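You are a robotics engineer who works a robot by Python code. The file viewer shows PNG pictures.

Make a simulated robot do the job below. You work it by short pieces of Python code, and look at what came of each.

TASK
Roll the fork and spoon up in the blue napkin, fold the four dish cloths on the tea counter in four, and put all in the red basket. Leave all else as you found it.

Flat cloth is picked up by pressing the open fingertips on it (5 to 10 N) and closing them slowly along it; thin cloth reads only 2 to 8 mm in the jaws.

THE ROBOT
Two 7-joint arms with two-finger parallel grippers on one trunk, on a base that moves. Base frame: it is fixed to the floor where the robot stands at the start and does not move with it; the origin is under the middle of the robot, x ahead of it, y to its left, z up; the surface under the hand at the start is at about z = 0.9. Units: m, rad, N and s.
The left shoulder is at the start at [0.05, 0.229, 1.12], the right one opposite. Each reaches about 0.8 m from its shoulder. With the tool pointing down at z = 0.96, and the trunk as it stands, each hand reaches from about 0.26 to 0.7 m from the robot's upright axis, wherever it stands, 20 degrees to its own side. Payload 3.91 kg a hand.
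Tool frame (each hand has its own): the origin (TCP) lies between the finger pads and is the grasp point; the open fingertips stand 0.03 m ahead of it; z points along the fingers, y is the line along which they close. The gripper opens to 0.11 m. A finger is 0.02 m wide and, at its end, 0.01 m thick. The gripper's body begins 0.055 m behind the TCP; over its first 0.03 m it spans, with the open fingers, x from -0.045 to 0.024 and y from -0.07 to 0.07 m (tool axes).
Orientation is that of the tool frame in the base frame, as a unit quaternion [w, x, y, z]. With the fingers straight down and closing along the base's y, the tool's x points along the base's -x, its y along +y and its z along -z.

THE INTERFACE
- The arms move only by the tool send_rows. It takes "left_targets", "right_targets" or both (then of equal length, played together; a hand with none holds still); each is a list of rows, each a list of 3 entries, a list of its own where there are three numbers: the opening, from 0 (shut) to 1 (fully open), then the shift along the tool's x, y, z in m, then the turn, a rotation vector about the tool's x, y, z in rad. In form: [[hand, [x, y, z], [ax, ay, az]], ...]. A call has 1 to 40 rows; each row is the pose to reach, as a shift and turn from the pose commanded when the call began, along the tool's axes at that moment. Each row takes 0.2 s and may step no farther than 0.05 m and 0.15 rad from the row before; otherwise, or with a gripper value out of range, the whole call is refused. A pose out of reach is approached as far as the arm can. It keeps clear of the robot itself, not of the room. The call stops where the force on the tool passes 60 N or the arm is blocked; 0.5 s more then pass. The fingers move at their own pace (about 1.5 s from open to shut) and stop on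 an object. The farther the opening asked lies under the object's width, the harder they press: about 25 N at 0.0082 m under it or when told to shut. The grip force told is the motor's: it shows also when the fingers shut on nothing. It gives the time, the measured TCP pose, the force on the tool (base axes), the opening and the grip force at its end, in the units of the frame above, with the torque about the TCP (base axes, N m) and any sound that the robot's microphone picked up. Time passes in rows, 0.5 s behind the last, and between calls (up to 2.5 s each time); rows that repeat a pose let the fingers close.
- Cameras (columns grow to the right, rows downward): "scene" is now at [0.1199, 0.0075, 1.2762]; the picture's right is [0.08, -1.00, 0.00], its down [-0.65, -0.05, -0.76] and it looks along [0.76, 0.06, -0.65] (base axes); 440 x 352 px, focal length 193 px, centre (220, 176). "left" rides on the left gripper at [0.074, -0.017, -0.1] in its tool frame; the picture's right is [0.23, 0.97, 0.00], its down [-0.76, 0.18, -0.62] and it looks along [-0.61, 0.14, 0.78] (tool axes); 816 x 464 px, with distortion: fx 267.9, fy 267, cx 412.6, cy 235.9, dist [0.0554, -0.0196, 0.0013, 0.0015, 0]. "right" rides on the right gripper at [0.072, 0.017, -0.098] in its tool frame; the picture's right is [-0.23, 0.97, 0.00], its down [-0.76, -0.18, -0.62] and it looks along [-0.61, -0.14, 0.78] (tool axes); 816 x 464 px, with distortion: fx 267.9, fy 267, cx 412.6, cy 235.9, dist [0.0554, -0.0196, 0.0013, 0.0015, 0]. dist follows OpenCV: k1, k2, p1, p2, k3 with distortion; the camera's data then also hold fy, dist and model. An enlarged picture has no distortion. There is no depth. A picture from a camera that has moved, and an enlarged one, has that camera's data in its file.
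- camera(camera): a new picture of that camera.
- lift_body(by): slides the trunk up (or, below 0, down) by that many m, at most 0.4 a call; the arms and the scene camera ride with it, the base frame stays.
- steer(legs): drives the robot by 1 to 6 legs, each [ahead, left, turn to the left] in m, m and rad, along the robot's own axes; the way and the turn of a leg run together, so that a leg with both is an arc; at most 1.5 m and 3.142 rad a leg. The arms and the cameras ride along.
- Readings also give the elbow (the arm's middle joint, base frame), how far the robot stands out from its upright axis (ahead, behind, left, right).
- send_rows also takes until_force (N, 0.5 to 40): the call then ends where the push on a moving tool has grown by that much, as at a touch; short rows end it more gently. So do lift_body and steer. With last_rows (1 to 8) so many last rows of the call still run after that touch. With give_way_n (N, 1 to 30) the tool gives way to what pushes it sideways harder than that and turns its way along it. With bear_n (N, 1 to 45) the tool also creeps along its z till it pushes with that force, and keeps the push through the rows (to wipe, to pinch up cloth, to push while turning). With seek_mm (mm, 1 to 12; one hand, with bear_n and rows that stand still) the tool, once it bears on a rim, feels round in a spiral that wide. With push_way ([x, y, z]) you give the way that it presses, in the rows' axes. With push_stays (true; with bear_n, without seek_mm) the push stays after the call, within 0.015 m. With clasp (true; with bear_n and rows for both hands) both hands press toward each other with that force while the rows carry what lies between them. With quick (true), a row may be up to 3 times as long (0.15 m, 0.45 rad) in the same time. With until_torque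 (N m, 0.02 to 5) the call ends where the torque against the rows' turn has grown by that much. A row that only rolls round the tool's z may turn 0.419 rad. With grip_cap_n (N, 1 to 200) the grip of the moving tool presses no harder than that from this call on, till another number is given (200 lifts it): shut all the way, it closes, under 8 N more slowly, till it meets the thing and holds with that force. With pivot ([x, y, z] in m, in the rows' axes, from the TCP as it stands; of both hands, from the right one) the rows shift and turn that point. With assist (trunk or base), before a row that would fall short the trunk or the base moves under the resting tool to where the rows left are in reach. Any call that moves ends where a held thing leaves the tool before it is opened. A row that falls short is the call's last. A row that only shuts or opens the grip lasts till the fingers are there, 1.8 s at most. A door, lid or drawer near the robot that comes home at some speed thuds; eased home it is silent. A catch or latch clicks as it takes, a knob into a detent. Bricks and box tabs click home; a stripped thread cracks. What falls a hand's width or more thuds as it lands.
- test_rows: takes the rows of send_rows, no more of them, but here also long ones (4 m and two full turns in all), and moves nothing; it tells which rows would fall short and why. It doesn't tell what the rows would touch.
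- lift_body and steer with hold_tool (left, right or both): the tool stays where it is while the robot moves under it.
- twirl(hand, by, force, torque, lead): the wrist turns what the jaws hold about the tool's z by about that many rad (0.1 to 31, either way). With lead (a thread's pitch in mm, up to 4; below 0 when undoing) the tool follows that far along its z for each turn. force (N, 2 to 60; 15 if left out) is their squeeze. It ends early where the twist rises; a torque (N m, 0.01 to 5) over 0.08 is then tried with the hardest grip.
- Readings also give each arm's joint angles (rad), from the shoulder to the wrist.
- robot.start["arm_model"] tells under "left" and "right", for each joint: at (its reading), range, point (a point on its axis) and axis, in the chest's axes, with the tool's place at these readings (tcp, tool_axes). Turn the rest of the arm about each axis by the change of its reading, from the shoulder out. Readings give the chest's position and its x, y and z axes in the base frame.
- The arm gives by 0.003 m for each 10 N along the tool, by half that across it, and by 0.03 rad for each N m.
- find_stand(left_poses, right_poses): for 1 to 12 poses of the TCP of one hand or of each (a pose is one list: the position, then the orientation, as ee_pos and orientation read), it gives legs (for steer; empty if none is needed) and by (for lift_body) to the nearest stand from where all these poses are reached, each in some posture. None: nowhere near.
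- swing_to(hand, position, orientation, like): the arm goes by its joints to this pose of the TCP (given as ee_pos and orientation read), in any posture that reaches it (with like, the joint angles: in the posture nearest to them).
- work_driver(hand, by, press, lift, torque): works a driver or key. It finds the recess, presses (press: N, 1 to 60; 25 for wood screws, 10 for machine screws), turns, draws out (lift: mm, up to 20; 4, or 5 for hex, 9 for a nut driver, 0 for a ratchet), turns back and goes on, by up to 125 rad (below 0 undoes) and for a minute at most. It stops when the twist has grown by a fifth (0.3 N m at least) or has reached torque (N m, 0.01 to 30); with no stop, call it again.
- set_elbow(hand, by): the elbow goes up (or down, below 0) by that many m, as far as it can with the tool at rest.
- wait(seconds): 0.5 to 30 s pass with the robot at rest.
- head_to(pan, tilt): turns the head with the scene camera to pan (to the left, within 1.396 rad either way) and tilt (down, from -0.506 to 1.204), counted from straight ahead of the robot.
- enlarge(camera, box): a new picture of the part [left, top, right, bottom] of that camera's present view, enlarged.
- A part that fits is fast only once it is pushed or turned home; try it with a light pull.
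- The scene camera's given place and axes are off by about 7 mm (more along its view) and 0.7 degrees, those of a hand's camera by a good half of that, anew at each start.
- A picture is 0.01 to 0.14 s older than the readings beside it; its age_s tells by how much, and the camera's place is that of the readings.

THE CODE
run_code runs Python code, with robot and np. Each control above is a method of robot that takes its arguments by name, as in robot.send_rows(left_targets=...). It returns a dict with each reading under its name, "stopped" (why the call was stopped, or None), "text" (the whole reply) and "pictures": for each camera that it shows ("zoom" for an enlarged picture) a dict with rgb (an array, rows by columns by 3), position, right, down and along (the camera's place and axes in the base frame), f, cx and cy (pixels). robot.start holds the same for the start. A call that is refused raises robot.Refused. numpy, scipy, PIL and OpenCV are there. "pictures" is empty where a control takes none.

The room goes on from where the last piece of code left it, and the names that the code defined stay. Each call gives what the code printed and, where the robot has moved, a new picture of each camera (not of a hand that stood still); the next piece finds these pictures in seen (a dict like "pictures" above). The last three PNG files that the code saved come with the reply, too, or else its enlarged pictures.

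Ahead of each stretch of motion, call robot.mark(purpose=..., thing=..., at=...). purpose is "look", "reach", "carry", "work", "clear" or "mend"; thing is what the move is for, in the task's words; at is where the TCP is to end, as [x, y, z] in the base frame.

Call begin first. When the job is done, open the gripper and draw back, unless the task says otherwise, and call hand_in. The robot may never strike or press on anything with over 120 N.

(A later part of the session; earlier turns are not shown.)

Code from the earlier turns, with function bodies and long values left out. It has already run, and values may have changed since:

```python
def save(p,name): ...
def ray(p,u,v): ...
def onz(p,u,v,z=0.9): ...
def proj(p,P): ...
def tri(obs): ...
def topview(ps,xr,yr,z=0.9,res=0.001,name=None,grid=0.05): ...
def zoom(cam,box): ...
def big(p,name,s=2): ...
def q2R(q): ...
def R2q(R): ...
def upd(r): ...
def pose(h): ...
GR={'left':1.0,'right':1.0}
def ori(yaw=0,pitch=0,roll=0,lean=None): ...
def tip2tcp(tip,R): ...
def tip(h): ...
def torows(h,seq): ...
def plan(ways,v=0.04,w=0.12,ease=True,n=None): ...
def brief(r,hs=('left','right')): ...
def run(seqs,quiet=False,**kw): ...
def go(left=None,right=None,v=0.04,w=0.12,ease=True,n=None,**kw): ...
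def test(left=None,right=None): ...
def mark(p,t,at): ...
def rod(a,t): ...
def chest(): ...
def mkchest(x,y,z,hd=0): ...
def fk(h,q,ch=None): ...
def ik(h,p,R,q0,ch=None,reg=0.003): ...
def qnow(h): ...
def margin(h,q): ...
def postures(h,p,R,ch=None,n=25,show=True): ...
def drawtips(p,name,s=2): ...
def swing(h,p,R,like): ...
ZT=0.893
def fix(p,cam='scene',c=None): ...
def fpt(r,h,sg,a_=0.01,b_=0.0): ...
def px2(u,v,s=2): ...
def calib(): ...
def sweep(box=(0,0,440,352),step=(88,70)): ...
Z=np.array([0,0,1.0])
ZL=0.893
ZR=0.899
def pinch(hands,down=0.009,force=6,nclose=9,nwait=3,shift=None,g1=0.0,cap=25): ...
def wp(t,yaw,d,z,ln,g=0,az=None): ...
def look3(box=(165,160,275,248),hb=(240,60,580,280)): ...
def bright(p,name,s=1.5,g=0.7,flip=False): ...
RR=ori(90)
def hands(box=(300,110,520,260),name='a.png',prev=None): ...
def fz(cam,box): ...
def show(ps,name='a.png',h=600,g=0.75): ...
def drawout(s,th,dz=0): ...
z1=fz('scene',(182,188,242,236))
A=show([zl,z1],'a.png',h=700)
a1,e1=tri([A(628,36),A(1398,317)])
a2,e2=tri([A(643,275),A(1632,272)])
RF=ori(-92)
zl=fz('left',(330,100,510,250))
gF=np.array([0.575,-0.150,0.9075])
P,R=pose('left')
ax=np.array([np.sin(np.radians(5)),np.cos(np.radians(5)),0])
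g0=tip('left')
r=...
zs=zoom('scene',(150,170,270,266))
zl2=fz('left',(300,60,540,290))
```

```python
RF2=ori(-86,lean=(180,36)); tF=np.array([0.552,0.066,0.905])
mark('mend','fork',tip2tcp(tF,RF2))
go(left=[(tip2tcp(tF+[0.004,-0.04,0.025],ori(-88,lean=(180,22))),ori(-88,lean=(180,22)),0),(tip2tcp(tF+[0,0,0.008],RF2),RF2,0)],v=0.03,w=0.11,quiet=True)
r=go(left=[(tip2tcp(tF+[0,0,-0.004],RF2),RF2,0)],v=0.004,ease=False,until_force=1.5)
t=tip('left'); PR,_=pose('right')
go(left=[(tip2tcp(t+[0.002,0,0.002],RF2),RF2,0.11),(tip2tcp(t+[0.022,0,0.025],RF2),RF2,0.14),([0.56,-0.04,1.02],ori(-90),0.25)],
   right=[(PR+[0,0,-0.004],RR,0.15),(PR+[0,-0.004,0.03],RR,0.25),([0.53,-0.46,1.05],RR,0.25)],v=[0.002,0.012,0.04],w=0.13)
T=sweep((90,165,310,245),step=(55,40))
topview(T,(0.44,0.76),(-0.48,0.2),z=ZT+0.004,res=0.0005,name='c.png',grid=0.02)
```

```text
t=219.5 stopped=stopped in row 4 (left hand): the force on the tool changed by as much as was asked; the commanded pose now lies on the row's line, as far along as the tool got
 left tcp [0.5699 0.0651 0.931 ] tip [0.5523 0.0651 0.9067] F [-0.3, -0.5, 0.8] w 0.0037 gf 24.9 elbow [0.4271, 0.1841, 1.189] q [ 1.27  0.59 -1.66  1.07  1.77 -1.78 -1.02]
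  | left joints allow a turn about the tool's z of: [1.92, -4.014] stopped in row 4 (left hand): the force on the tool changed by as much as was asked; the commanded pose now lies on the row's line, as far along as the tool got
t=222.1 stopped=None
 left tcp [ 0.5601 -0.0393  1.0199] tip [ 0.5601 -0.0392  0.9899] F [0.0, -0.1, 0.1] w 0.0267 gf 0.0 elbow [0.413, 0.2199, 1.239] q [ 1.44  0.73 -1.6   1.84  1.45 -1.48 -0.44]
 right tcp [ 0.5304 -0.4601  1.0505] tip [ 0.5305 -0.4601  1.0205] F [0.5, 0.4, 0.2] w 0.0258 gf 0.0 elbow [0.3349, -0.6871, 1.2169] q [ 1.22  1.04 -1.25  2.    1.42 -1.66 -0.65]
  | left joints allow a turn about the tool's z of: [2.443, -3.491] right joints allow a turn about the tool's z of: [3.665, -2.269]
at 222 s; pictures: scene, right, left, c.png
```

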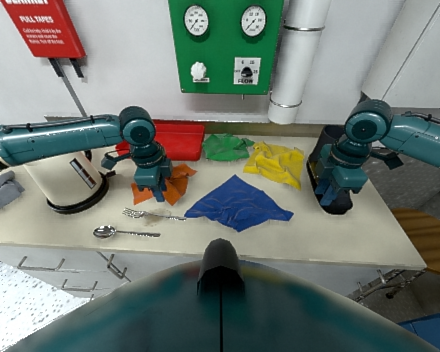

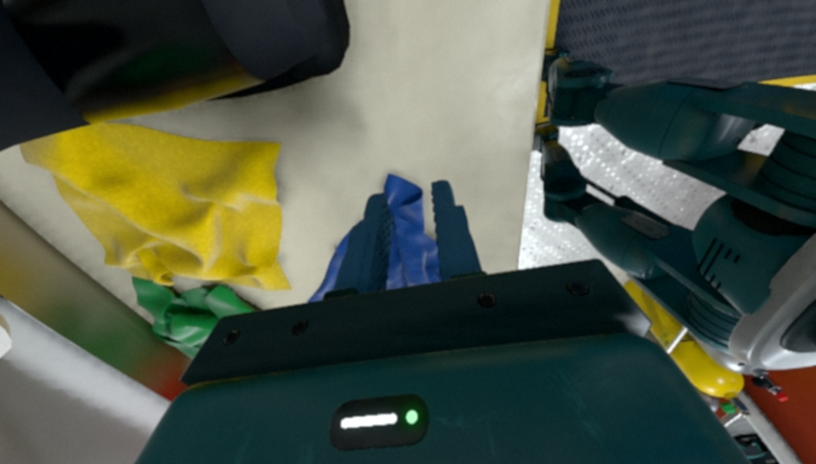

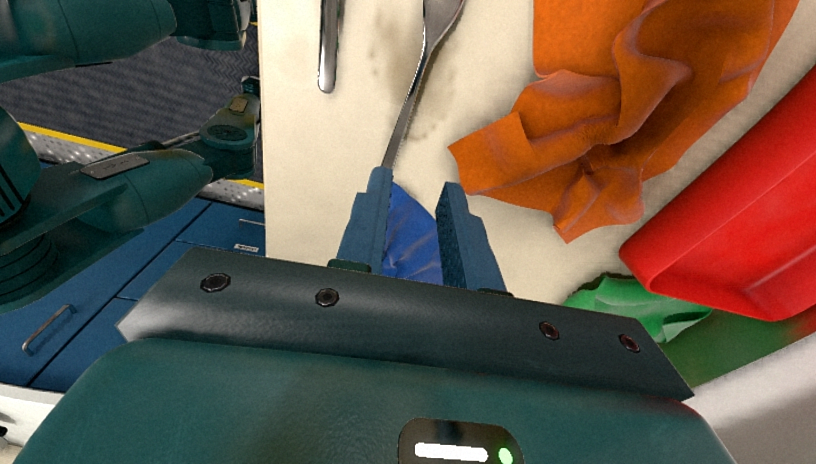

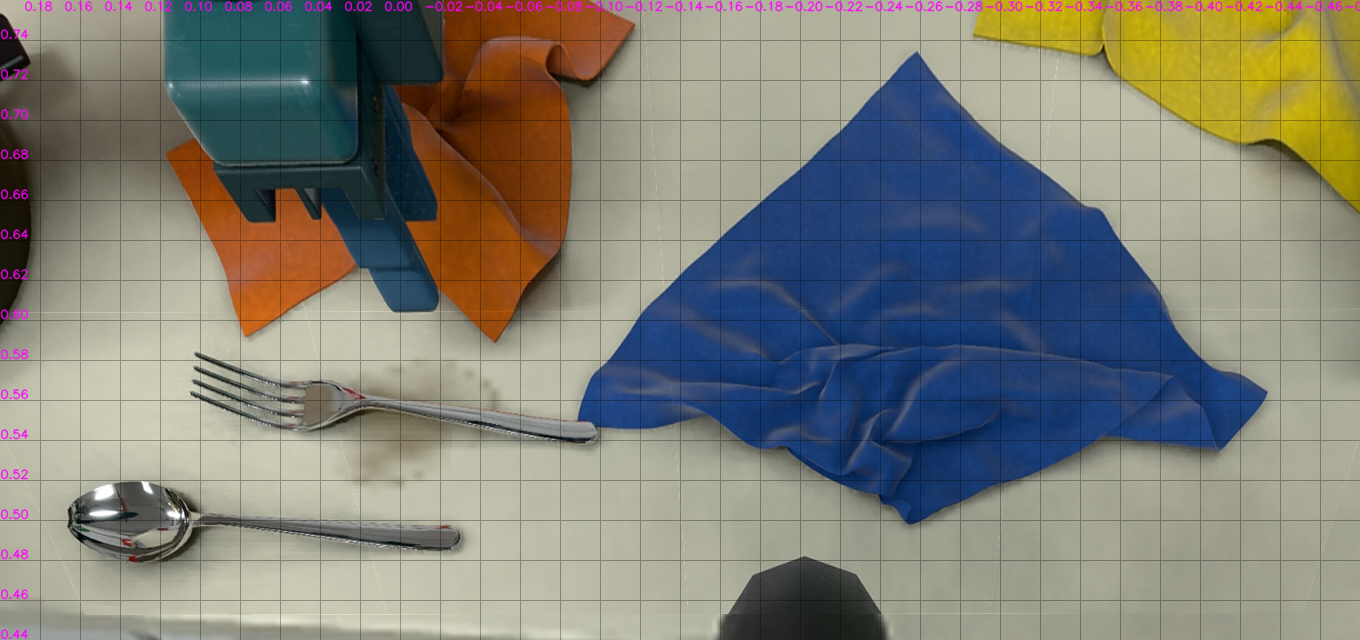

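```python
def edgegrip(e,nin,bite,z,g=None):
    """e: point on the edge, nin: inward normal (deg); returns tip centre and opening so that the inner finger is `bite` inside, outer 7 mm outside"""
    n=np.array([np.cos(np.radians(nin)),np.sin(np.radians(nin)),0]); w=bite+0.008
    return np.array([e[0],e[1],z])+n*(bite-w/2), w/0.11, n
gL,g,nL=edgegrip((0.585,-0.106),-127,0.019,ZL); gR,g,nR=edgegrip((0.7205,-0.2475),-131,0.019,ZR)
RL=ori(-37); RR=ori(139)
mark('mend','blue napkin',tip2tcp(gR,RR))
go(left=[(tip2tcp(gL+[-0.01,0.03,0.07],RL),ori(-55),g),(tip2tcp(gL+0.010*Z,RL),RL,g)],right=[(tip2tcp(gR+[-0.05,-0.06,0.07],RR),ori(125),g),(tip2tcp(gR+0.009*Z,RR),RR,g)],v=[0.045,0.025],w=0.13)
im0=hands()
```

```text
t=224.7 stopped=None
 left tcp [ 0.5812 -0.111   0.9325] tip [ 0.5811 -0.1112  0.9025] F [-0.3, -0.1, 0.3] w 0.0267 gf 0.0 elbow [0.443, 0.15, 1.184] q [ 1.27  0.46 -1.63  1.58  1.3  -1.38  0.5 ]
 right tcp [ 0.7169 -0.2527  0.9366] tip [ 0.7169 -0.2528  0.9066] F [0.2, 0.1, 0.4] w 0.0258 gf 0.2 elbow [0.467, -0.4109, 1.1802] q [ 1.27  0.   -1.42  0.64  1.27 -1.41 -1.79]
  | left joints allow a turn about the tool's z of: [3.491, -2.618] right joints allow a turn about the tool's z of: [4.887, -1.222]
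at 225 s; pictures: scene, right, left, a.png
```

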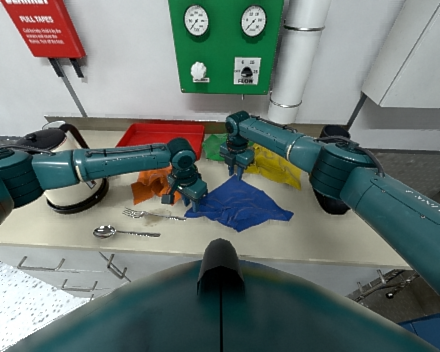

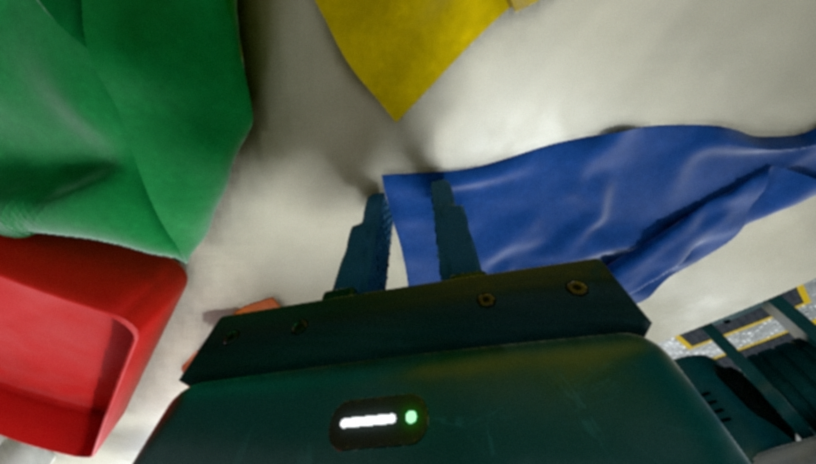

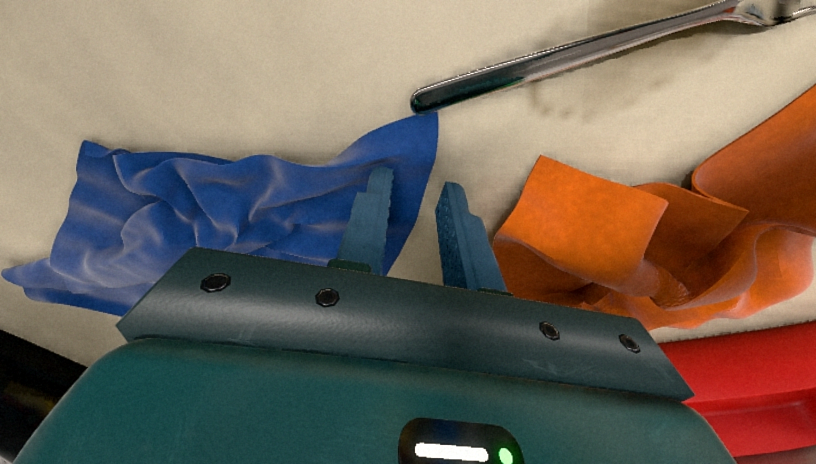

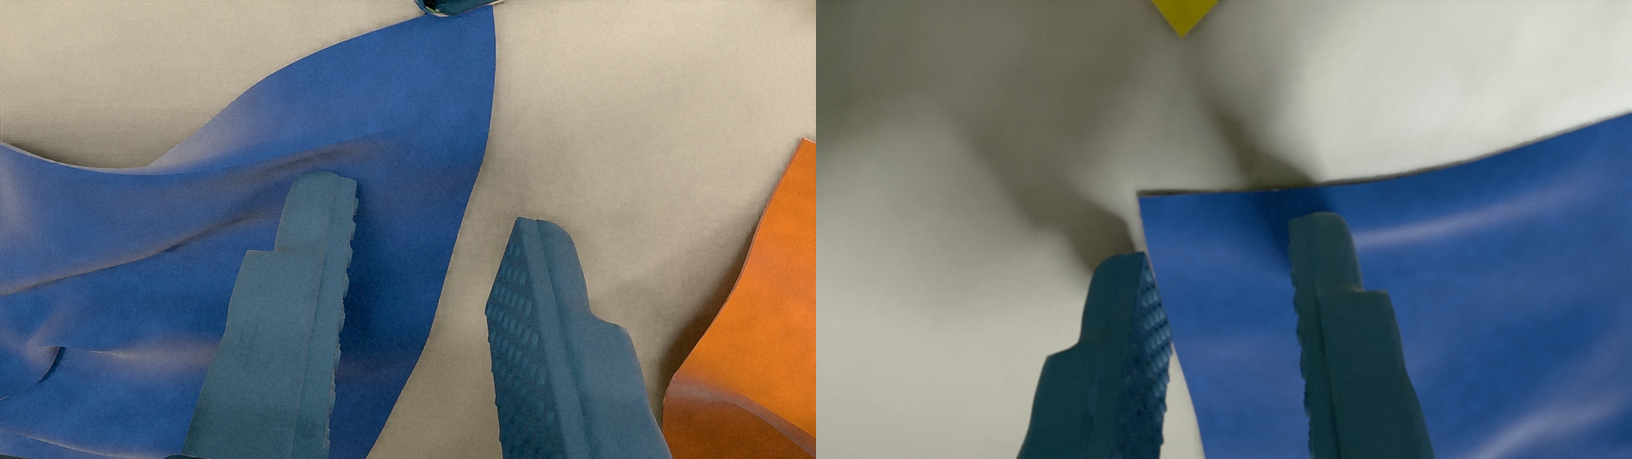

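```python
def pinch(hands,down=0.006,force=6,nclose=6,nwait=2,shift=None,off=None,g1=0.0,cap=25):
    seqs={}
    for h in hands:
        P,R=pose(h); g=GR[h]; d=down[h] if isinstance(down,dict) else down
        zt_=R.apply([0,0,1]); dv=zt_*d/abs(zt_[2])
        o=np.zeros(3) if not off or h not in off else np.array(off[h])
        sh=np.zeros(3) if not shift or h not in shift else np.array(shift[h])
        s=[(P+o+dv*k/2,R,g) for k in (1,2)]+[(P+o+dv,R,g)]*nwait
        s+=[(P+o+dv+sh*k/nclose,R,g+(g1-g)*k/nclose) for k in range(1,nclose+1)]+[(P+o+dv+sh,R,g1)]*2
        seqs[h]=s
    return run(seqs,bear_n=force,grip_cap_n=cap)
r=pinch(['left','right'],off={'right':-0.004*nR})
assert min(r['left_grip_width'],r['right_grip_width'])>0.0013
tL=tip('left'); tR=tip('right'); print(np.linalg.norm((tL-tR)[:2]))
def pair(mid,ang,d,zoff=0.005,yl=-90,yr=90,lean=None,g=0):
    """hands either side of mid; ang = turn of the pair (deg), 0: left hand at +y"""
    v=np.array([-np.sin(np.radians(ang)),np.cos(np.radians(ang)),0]); m=np.array(mid,float)
    Rl=ori(yl+ang,lean=lean); Rr=ori(yr+ang,lean=lean)
    return (tip2tcp(m+v*d/2,Rl),Rl,g),(tip2tcp(m-v*d/2+zoff*Z,Rr),Rr,g)
def go2(ps,**kw): return go(left=[p[0] for p in ps],right=[p[1] for p in ps],**kw)
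m0=(tL+tR)/2
mark('mend','blue napkin',[0.45,-0.34,1.19])
r=go2([pair([m0[0]-0.005,m0[1]-0.01,0.95],44,0.195,yl=-83,yr=93),pair([0.57,-0.235,1.08],22,0.196,yl=-86,yr=91),pair([0.455,-0.243,1.16],0,0.198)],v=0.035,w=0.12)
zs=zoom('scene',(140,100,320,300)); big(zs,'b.png',2)
```

```text
t=229.6 stopped=None
 left tcp [ 0.5812 -0.1116  0.9263] tip [ 0.5812 -0.1117  0.8963] F [-0.2, -0.5, 4.9] w 0.0019 gf 25.7 elbow [0.443, 0.1479, 1.1802] q [ 1.25  0.46 -1.63  1.56  1.29 -1.37  0.49]
 right tcp [ 0.7201 -0.2496  0.9302] tip [ 0.72   -0.2496  0.9002] F [-0.7, -0.4, 6.2] w 0.0019 gf 25.3 elbow [0.4651, -0.3969, 1.1789] q [ 1.26 -0.04 -1.41  0.54  1.26 -1.39 -1.84]
  | left joints allow a turn about the tool's z of: [3.491, -2.618] right joints allow a turn about the tool's z of: [4.887, -1.047]
0.19563748628301045
t=232.7 stopped=None
 left tcp [ 0.4558 -0.1442  1.1867] tip [ 0.4556 -0.1441  1.1567] F [-0.1, 0.0, 0.1] w 0.0019 gf 25.0 elbow [0.4519, 0.15, 1.321] q [ 1.74  0.47 -1.37  2.05  1.84 -1.74  0.05]
 right tcp [ 0.4545 -0.3408  1.1923] tip [ 0.4545 -0.3409  1.1623] F [0.5, 0.3, 0.1] w 0.0019 gf 24.6 elbow [0.4029, -0.6289, 1.3182] q [ 1.76  0.76 -1.36  2.18  1.88 -1.77 -0.11]
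  | left joints allow a turn about the tool's z of: [2.967, -3.665] right joints allow a turn about the tool's z of: [3.142, -2.967]
at 233 s; pictures: scene, right, left, b.png
```

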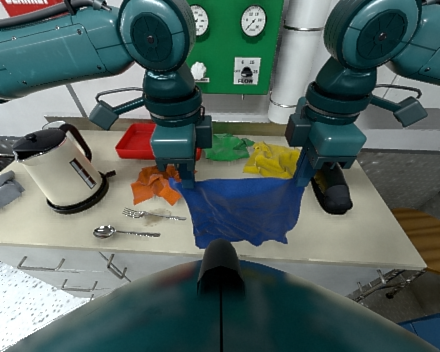

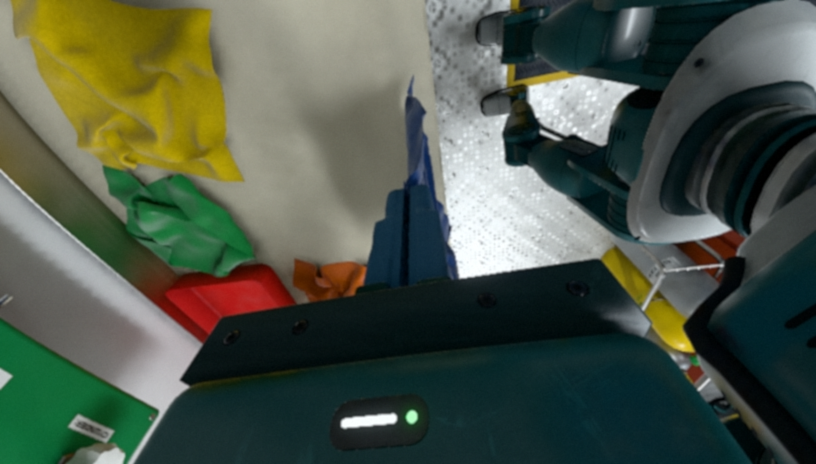

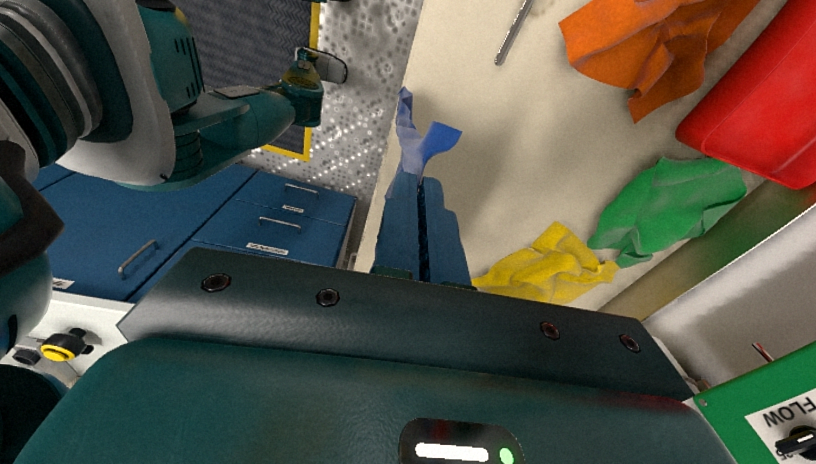

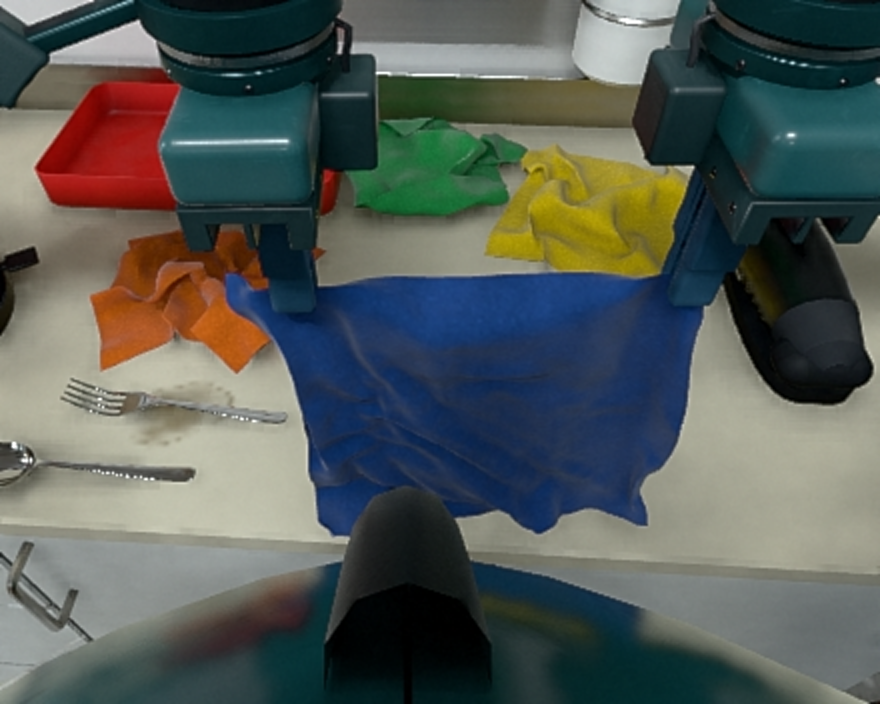

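```python
mark('mend','blue napkin',[0.73,-0.34,0.945])
r=go2([pair([0.505,-0.243,1.105],0,0.199),pair([0.63,-0.243,0.98],0,0.2),pair([0.728,-0.243,0.908],0,0.2)],v=[0.025,0.03,0.022])
PL,_=pose('left'); PR,_=pose('right')
RS2=ori(-93)
go(left=[(PL+[0.003,0,0],None,0.15),(PL+[0.003,0.003,0.03],None,0.22),(tip2tcp([0.52,0.0,0.985],RS2),RS2,0.2)],
   right=[(PR+[0.003,0,0],None,0.15),(PR+[0.005,-0.003,0.03],None,0.22),([0.58,-0.42,1.03],ori(90),0.22)],v=[0.002,0.02,0.045])
T=sweep((90,165,310,245),step=(55,40))
topview(T,(0.44,0.78),(-0.48,0.2),z=ZT+0.004,res=0.0005,name='c.png',grid=0.02)
```

```text
t=236.6 stopped=None
 left tcp [ 0.7288 -0.1439  0.9391] tip [ 0.7288 -0.144   0.9091] F [-0.3, -0.2, 0.3] w 0.0019 gf 25.0 elbow [0.47, -0.005, 1.1949] q [ 1.32 -0.04 -1.57  0.5   1.44 -1.36 -1.02]
 right tcp [ 0.7279 -0.3425  0.9426] tip [ 0.7279 -0.3424  0.9126] F [0.4, 0.5, 0.2] w 0.0019 gf 25.1 elbow [0.4669, -0.481, 1.1949] q [ 1.32  0.23 -1.56  0.77  1.43 -1.36 -1.01]
  | left joints allow a turn about the tool's z of: [1.92, -4.014] right joints allow a turn about the tool's z of: [4.014, -1.92]
t=239.8 stopped=None
 left tcp [ 0.5183 -0.0011  1.0148] tip [ 5.186e-01 -9.000e-04  9.848e-01] F [-0.2, 0.0, 0.3] w 0.0241 gf 0.0 elbow [0.374, 0.2612, 1.2389] q [ 1.43  0.91 -1.62  2.04  1.4  -1.47 -0.47]
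 right tcp [ 0.5806 -0.4205  1.0305] tip [ 0.5807 -0.4205  1.0005] F [0.3, 0.3, 0.4] w 0.0237 gf 0.1 elbow [0.3869, -0.65, 1.2458] q [ 1.46  0.86 -1.58  1.79  1.48 -1.49 -0.64]
  | left joints allow a turn about the tool's z of: [2.443, -3.491] right joints allow a turn about the tool's z of: [3.665, -2.269]
at 240 s; pictures: scene, right, left, c.png
```

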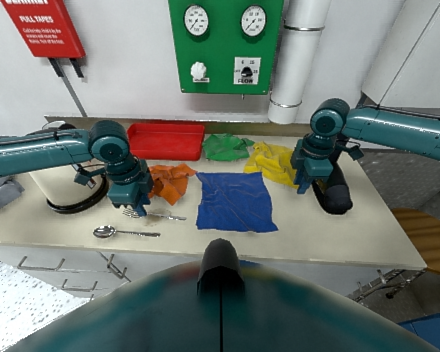

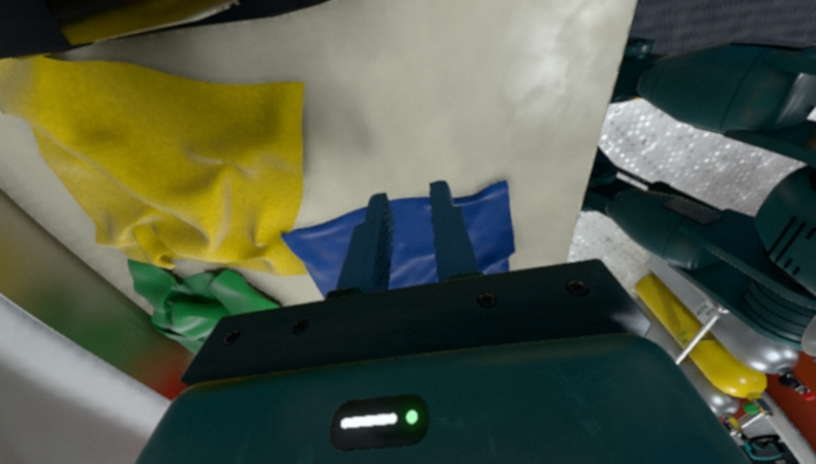

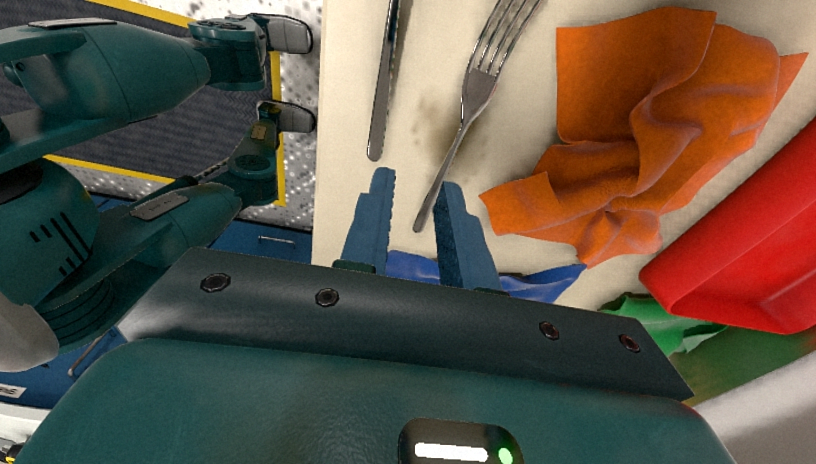

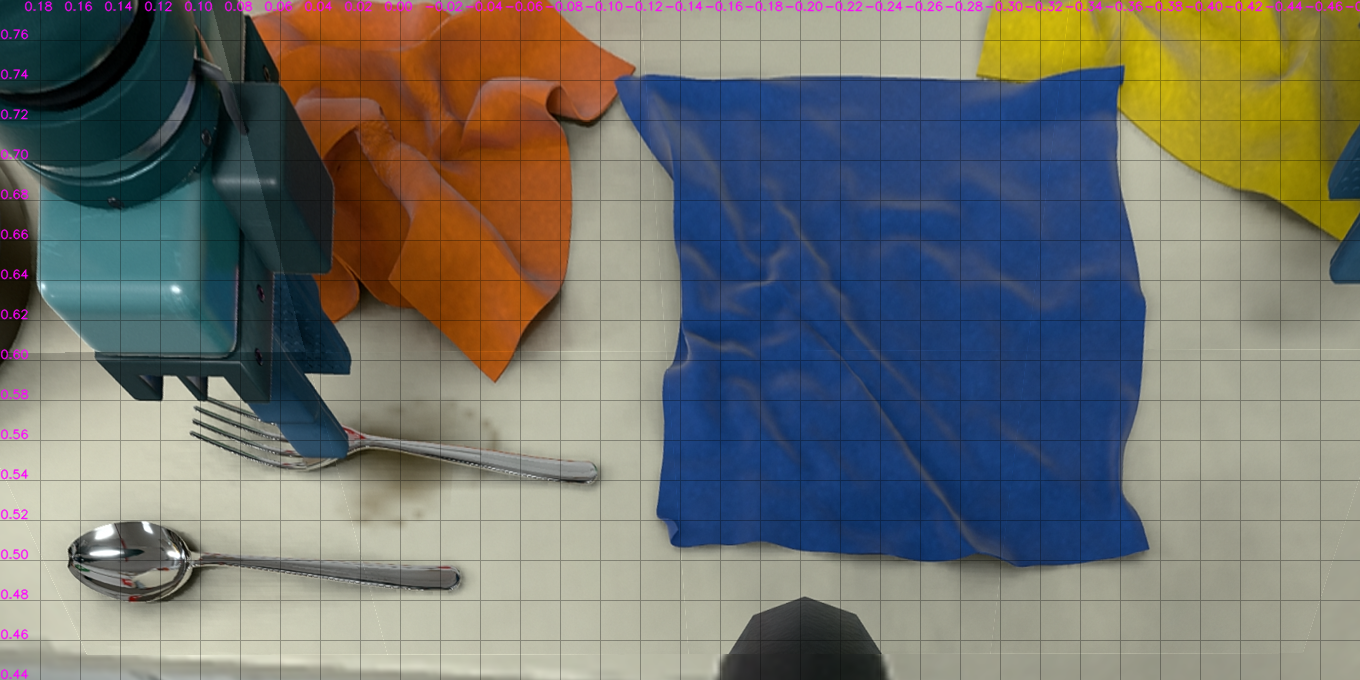

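```python
RL=ori(-90); RR=ori(90)
sL=np.array([0.60,-0.160,ZL]); sR=np.array([0.60,-0.352,ZR])
mark('mend','blue napkin',tip2tcp(sR,RR))
go(left=[(tip2tcp(sL+[-0.02,0.03,0.055],RL),RL,0.9),(tip2tcp(sL+0.009*Z,RL),RL,1.0)],right=[(tip2tcp(sR+[0,-0.01,0.055],RR),RR,0.9),(tip2tcp(sR+0.008*Z,RR),RR,1.0)],v=[0.035,0.02],quiet=True)
PL,_=pose('left'); PR,_=pose('right')
s=[0,0,0,0,0.2,0.4,0.6,0.8,1,1]
r=run({'left':[(PL+[0,0.018*k,-0.005],RL,1.0) for k in s],'right':[(PR+[0,-0.006*k,-0.005],RR,1.0) for k in s]},bear_n=4)
PL,_=pose('left'); PR,_=pose('right')
RS2=ori(-93); gS=np.array([0.4925,0.045,ZL+0.004])
mark('reach','spoon',tip2tcp(gS,RS2))
go(left=[(PL+[0,0.003,0.035],RL,0.9),(tip2tcp(gS+[0.005,-0.03,0.05],RS2),RS2,0.25),(tip2tcp(gS+[0,0,0.022],RS2),RS2,0.2)],
   right=[(PR+[0,-0.003,0.035],RR,0.9),([0.56,-0.43,1.02],RR,0.4),([0.55,-0.44,1.03],RR,0.25)],v=[0.025,0.045,0.025])
T=sweep((180,165,290,245),step=(55,40))
topview(T,(0.46,0.78),(-0.42,-0.06),z=ZT+0.004,res=0.0005,name='c.png',grid=0.02)
zl=fz('left',(300,0,540,290)); drawtips(zl,'a.png',1.3)
topview([zl],(0.45,0.54),(-0.04,0.17),z=0.905,res=0.0003,name='b.png',grid=0.01)
```

```text
t=244.2 stopped=None
 left tcp [ 0.5999 -0.1435  0.9265] tip [ 0.5998 -0.1436  0.8965] F [0.1, -1.4, 4.0] w 0.1078 gf 0.1 elbow [0.4558, 0.1119, 1.183] q [ 1.28  0.34 -1.65  1.42  1.32 -1.36 -0.44]
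 right tcp [ 0.5994 -0.357   0.9315] tip [ 0.5994 -0.3571  0.9015] F [0.9, 1.7, 4.4] w 0.1083 gf 0.1 elbow [0.4248, -0.589, 1.194] q [ 1.29  0.61 -1.64  1.57  1.33 -1.35 -0.58]
  | left joints allow a turn about the tool's z of: [2.443, -4.189] right joints allow a turn about the tool's z of: [3.665, -2.443]
t=246.6 stopped=None
 left tcp [0.4917 0.0462 0.9464] tip [0.4918 0.0462 0.9164] F [-0.3, -0.4, 0.3] w 0.0229 gf 0.1 elbow [0.3329, 0.288, 1.217] q [ 1.27  1.05 -1.68  2.06  1.25 -1.32 -0.56]
 right tcp [ 0.5501 -0.4413  1.0287] tip [ 0.5503 -0.4412  0.9987] F [0.2, 0.5, 0.3] w 0.0274 gf 0.2 elbow [0.3589, -0.6739, 1.24] q [ 1.41  0.97 -1.54  1.92  1.45 -1.5  -0.61]
  | left joints allow a turn about the tool's z of: [2.443, -3.665] right joints allow a turn about the tool's z of: [3.665, -2.269]
at 247 s; pictures: scene, right, left, c.png, a.png, b.png
```

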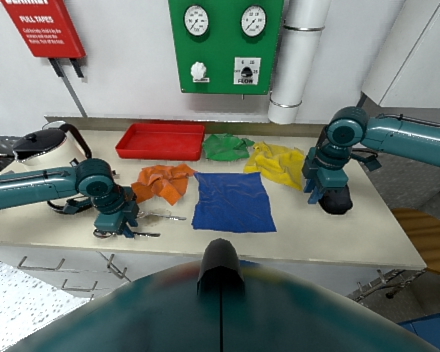

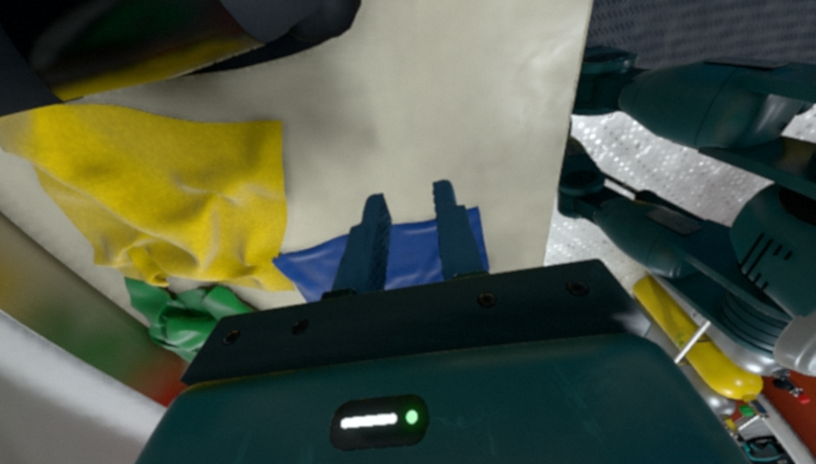

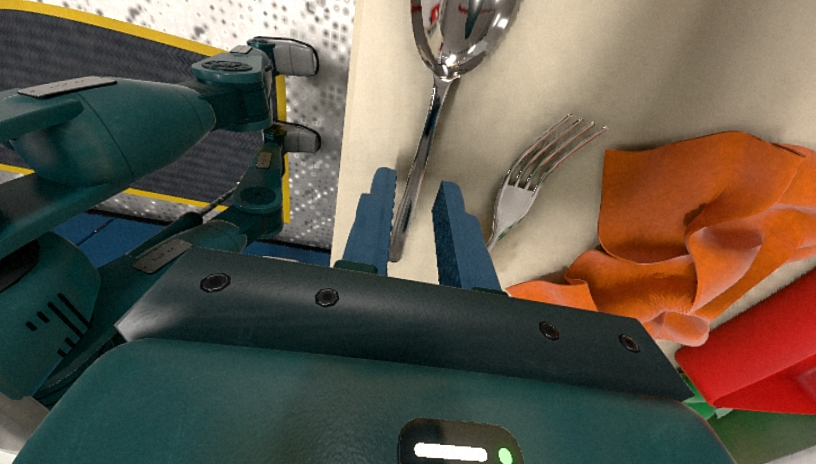

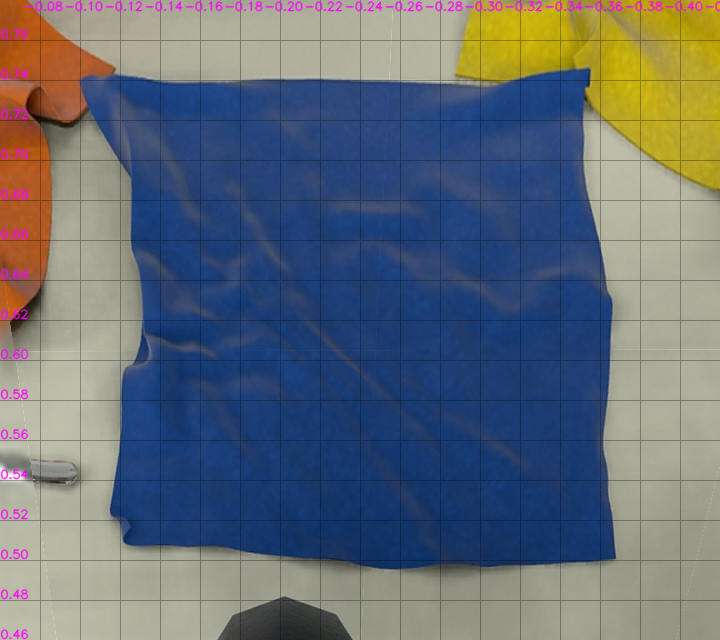

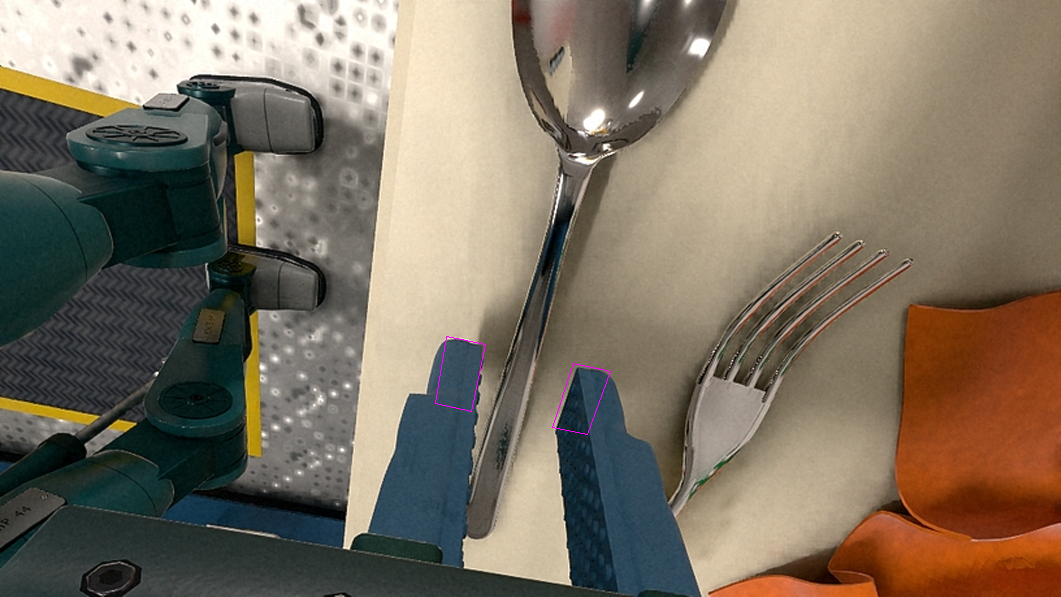

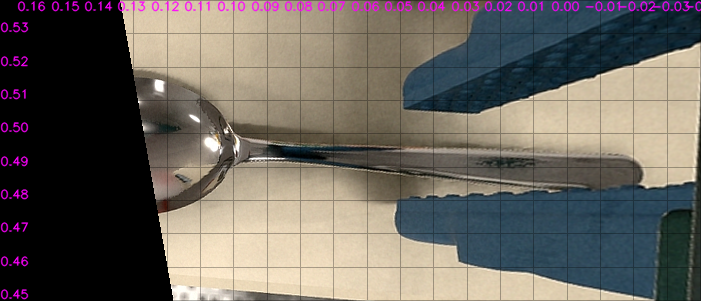

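```python
gS=np.array([0.4928,0.066,ZL+0.005])
go(left=[(tip2tcp(gS,RS2),RS2,0.19)],v=0.012,quiet=True)
P,R=pose('left'); r=run({'left':[(P,R,0.0),(P,R,0.0)]},grip_cap_n=25); assert r['left_grip_width']>0.004
RS3=ori(-91); tS=np.array([0.584,-0.241,gS[2]+0.003])
mark('carry','spoon',tip2tcp(tS,RS3))
go(left=[(P+[0.003,-0.01,0.04],R,0),(tip2tcp(tS+[-0.02,0.08,0.055],RS3),RS3,0),(tip2tcp(tS+[0,0,0.012],RS3),RS3,0)],v=[0.02,0.045,0.03],quiet=True)
r=go(left=[(tip2tcp(tS+[0,0,-0.003],RS3),RS3,0)],v=0.004,ease=False,until_force=1.5)
P,R=pose('left')
go(left=[(P,R,0.17)],n=2,quiet=True)
RF=ori(-96); gF=np.array([0.552,0.002,ZL+0.007])
mark('reach','fork',tip2tcp(gF,RF))
go(left=[(P+[0,0.005,0.035],R,0.18),(tip2tcp(gF+[0.003,-0.05,0.05],RF),RF,0.19),(tip2tcp(gF+[0,0,0.02],RF),RF,0.19)],v=[0.02,0.045,0.025])
T=sweep((180,180,290,235),step=(55,55))
topview(T,(0.48,0.66),(-0.42,-0.06),z=0.906,res=0.0004,name='c.png',grid=0.02)
zl=fz('left',(300,0,540,290))
topview([zl],(0.51,0.60),(-0.11,0.12),z=0.905,res=0.0003,name='b.png',grid=0.01)
```

```text
t=248.7 stopped=None
 left tcp [0.4931 0.0657 0.9286] tip [0.4931 0.0658 0.8986] F [-0.4, -0.3, 0.2] w 0.0063 gf 24.7 elbow [0.323, 0.2938, 1.2151] q [ 1.24  1.09 -1.7   2.02  1.23 -1.27 -0.62]
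  | left joints allow a turn about the tool's z of: [2.443, -3.665]
t=253.0 stopped=None
 left tcp [ 0.5848 -0.2405  0.9283] tip [ 0.5847 -0.2405  0.8983] F [-0.3, -0.2, -0.2] w 0.0065 gf 25.3 elbow [0.4671, 0.0292, 1.177] q [ 1.27  0.07 -1.65  1.25  1.32 -1.39 -0.37]
  | left joints allow a turn about the tool's z of: [2.618, -3.491]
t=256.5 stopped=None
 left tcp [0.5523 0.0021 0.9497] tip [0.5522 0.0021 0.9197] F [-0.3, -0.4, 0.1] w 0.0216 gf 0.1 elbow [0.3868, 0.2429, 1.2091] q [ 1.3   0.83 -1.65  1.83  1.32 -1.36 -0.64]
  | left joints allow a turn about the tool's z of: [2.269, -3.665]
at 256 s; pictures: scene, left, c.png, b.png
```

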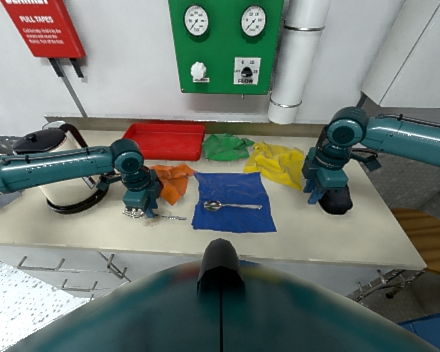

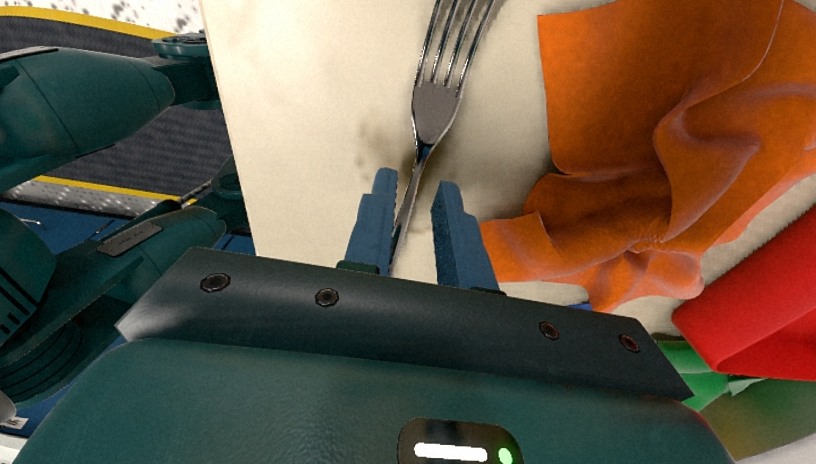

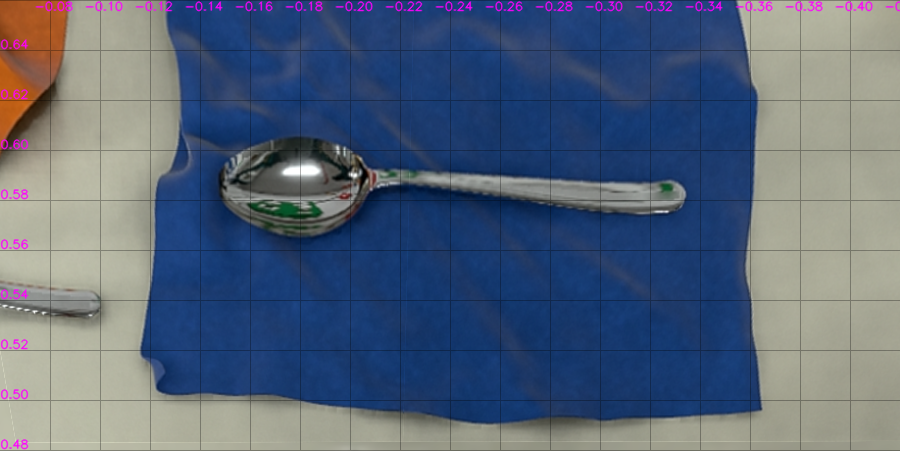

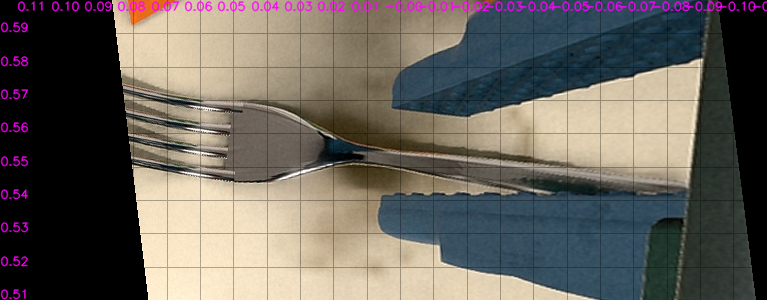

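```python
gF=np.array([0.5517,0.002,ZL+0.0065]); RF=ori(-96.5)
go(left=[(tip2tcp(gF,RF),RF,0.18)],v=0.012,quiet=True)
P,R=pose('left'); r=run({'left':[(P,R,0.0),(P,R,0.0)]},grip_cap_n=25); assert r['left_grip_width']>0.004
tF=np.array([0.5848,-0.2405,gF[2]+0.012])
mark('carry','fork',tip2tcp(tF,RS3))
go(left=[(P+[0.0,-0.01,0.04],R,0),(tip2tcp(tF+[-0.005,0.06,0.05],RS3),RS3,0),(tip2tcp(tF+[0,0,0.014],RS3),RS3,0)],v=[0.02,0.045,0.025],quiet=True)
r=go(left=[(tip2tcp(tF+[0,0,-0.008],RS3),RS3,0)],v=0.003,ease=False,until_force=1.0)
zl=fz('left',(300,0,540,290)); z1=fz('scene',(195,185,270,225)); A=show([zl,z1],'a.png',h=500)
```

```text
t=258.3 stopped=None
 left tcp [0.5519 0.0026 0.9296] tip [0.5521 0.0026 0.8996] F [-0.1, -0.1, 0.8] w 0.0061 gf 25.0 elbow [0.3862, 0.2411, 1.2] q [ 1.26  0.82 -1.66  1.8   1.28 -1.32 -0.65]
  | left joints allow a turn about the tool's z of: [2.269, -3.665]
t=263.1 stopped=stopped in row 7 (left hand): the force on the tool changed by as much as was asked; the commanded pose now lies on the row's line, as far along as the tool got
 left tcp [ 0.5852 -0.2409  0.9416] tip [ 0.5853 -0.241   0.9116] F [-0.3, -0.2, 0.5] w 0.0061 gf 24.7 elbow [0.4687, 0.032, 1.1859] q [ 1.3   0.08 -1.65  1.28  1.34 -1.4  -0.34]
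  | left joints allow a turn about the tool's z of: [2.618, -4.014] stopped in row 7 (left hand): the force on the tool changed by as much as was asked; the commanded pose now lies on the row's line, as far along as the tool got
at 263 s; pictures: scene, left, a.png
```

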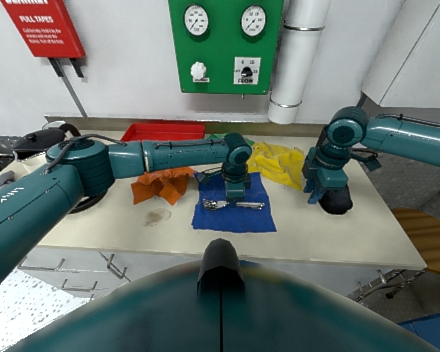

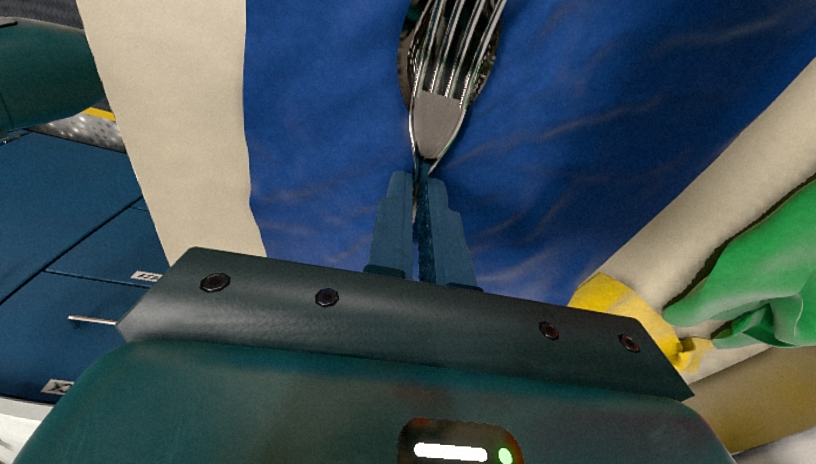

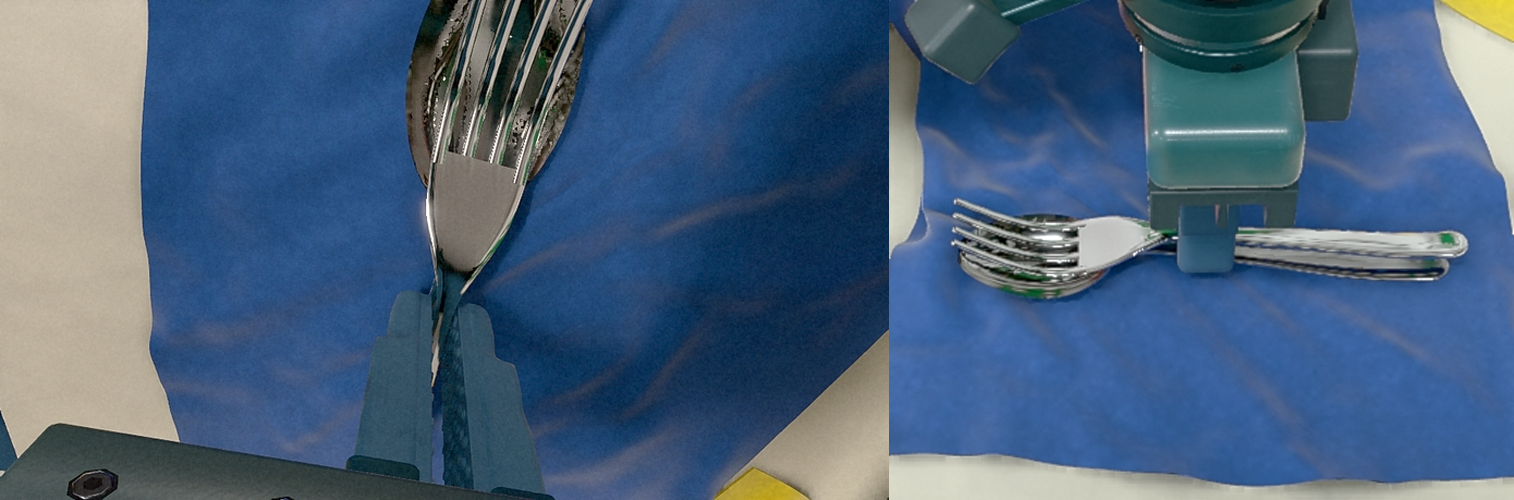

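```python
P,R=pose('left'); go(left=[(P,R,0.16)],n=3,quiet=True)
NA=-1.5; U=np.array([np.cos(np.radians(NA)),np.sin(np.radians(NA)),0]); V=np.array([-U[1],U[0],0])
RL=ori(NA-90); RR=ori(NA+90)
gL,g,nL=edgegrip((0.5065,-0.15),NA,0.017,ZL); gR,g,nR=edgegrip((0.499,-0.338),NA,0.017,ZR)
mark('reach','blue napkin',tip2tcp(gR,RR))
go(left=[(P+[0,0,0.03],R,0.18),(tip2tcp(gL+[0.015,-0.01,0.05],RL),RL,g),(tip2tcp(gL+0.010*Z,RL),RL,g)],
   right=[(None,None,g),(tip2tcp(gR+[0,-0.015,0.05],RR),RR,g),(tip2tcp(gR+0.009*Z,RR),RR,g)],v=[0.02,0.035,0.025])
im0=hands()
mark('work','blue napkin',tip2tcp(gR,RR))
r=pinch(['left','right'],shift={'left':0.011*U,'right':0.011*U})
im1=hands(prev=im0)
z1=fz('scene',(180,180,290,250)); big(z1,'b.png',2)
```

```text
t=266.2 stopped=None
 left tcp [ 0.5113 -0.1502  0.9326] tip [ 0.5113 -0.1504  0.9026] F [-0.3, -0.1, 0.4] w 0.0237 gf 0.0 elbow [0.4469, 0.139, 1.18] q [ 1.27  0.43 -1.69  1.79  1.24 -1.39 -0.18]
 right tcp [ 0.5032 -0.3381  0.938 ] tip [ 0.5031 -0.3381  0.908 ] F [0.4, 0.3, 0.5] w 0.0244 gf 0.1 elbow [0.4031, -0.6161, 1.1839] q [ 1.22  0.71 -1.64  1.96  1.22 -1.41 -0.26]
  | left joints allow a turn about the tool's z of: [2.793, -3.665] right joints allow a turn about the tool's z of: [3.665, -2.793]
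t=268.8 stopped=None
 left tcp [ 0.5219 -0.1507  0.9269] tip [ 0.5219 -0.1509  0.8969] F [-1.2, -0.2, 5.2] w 0.0029 gf 3.0 elbow [0.447, 0.1349, 1.1779] q [ 1.26  0.41 -1.69  1.74  1.24 -1.38 -0.22]
 right tcp [ 0.5134 -0.3387  0.9316] tip [ 0.5135 -0.3385  0.9016] F [-0.5, 1.0, 5.2] w 0.0022 gf 8.6 elbow [0.404, -0.6127, 1.1811] q [ 1.21  0.7  -1.63  1.91  1.21 -1.39 -0.29]
  | left joints allow a turn about the tool's z of: [2.793, -3.665] right joints allow a turn about the tool's z of: [3.665, -2.793]
at 269 s; pictures: scene, right, left, a.png, b.png
```

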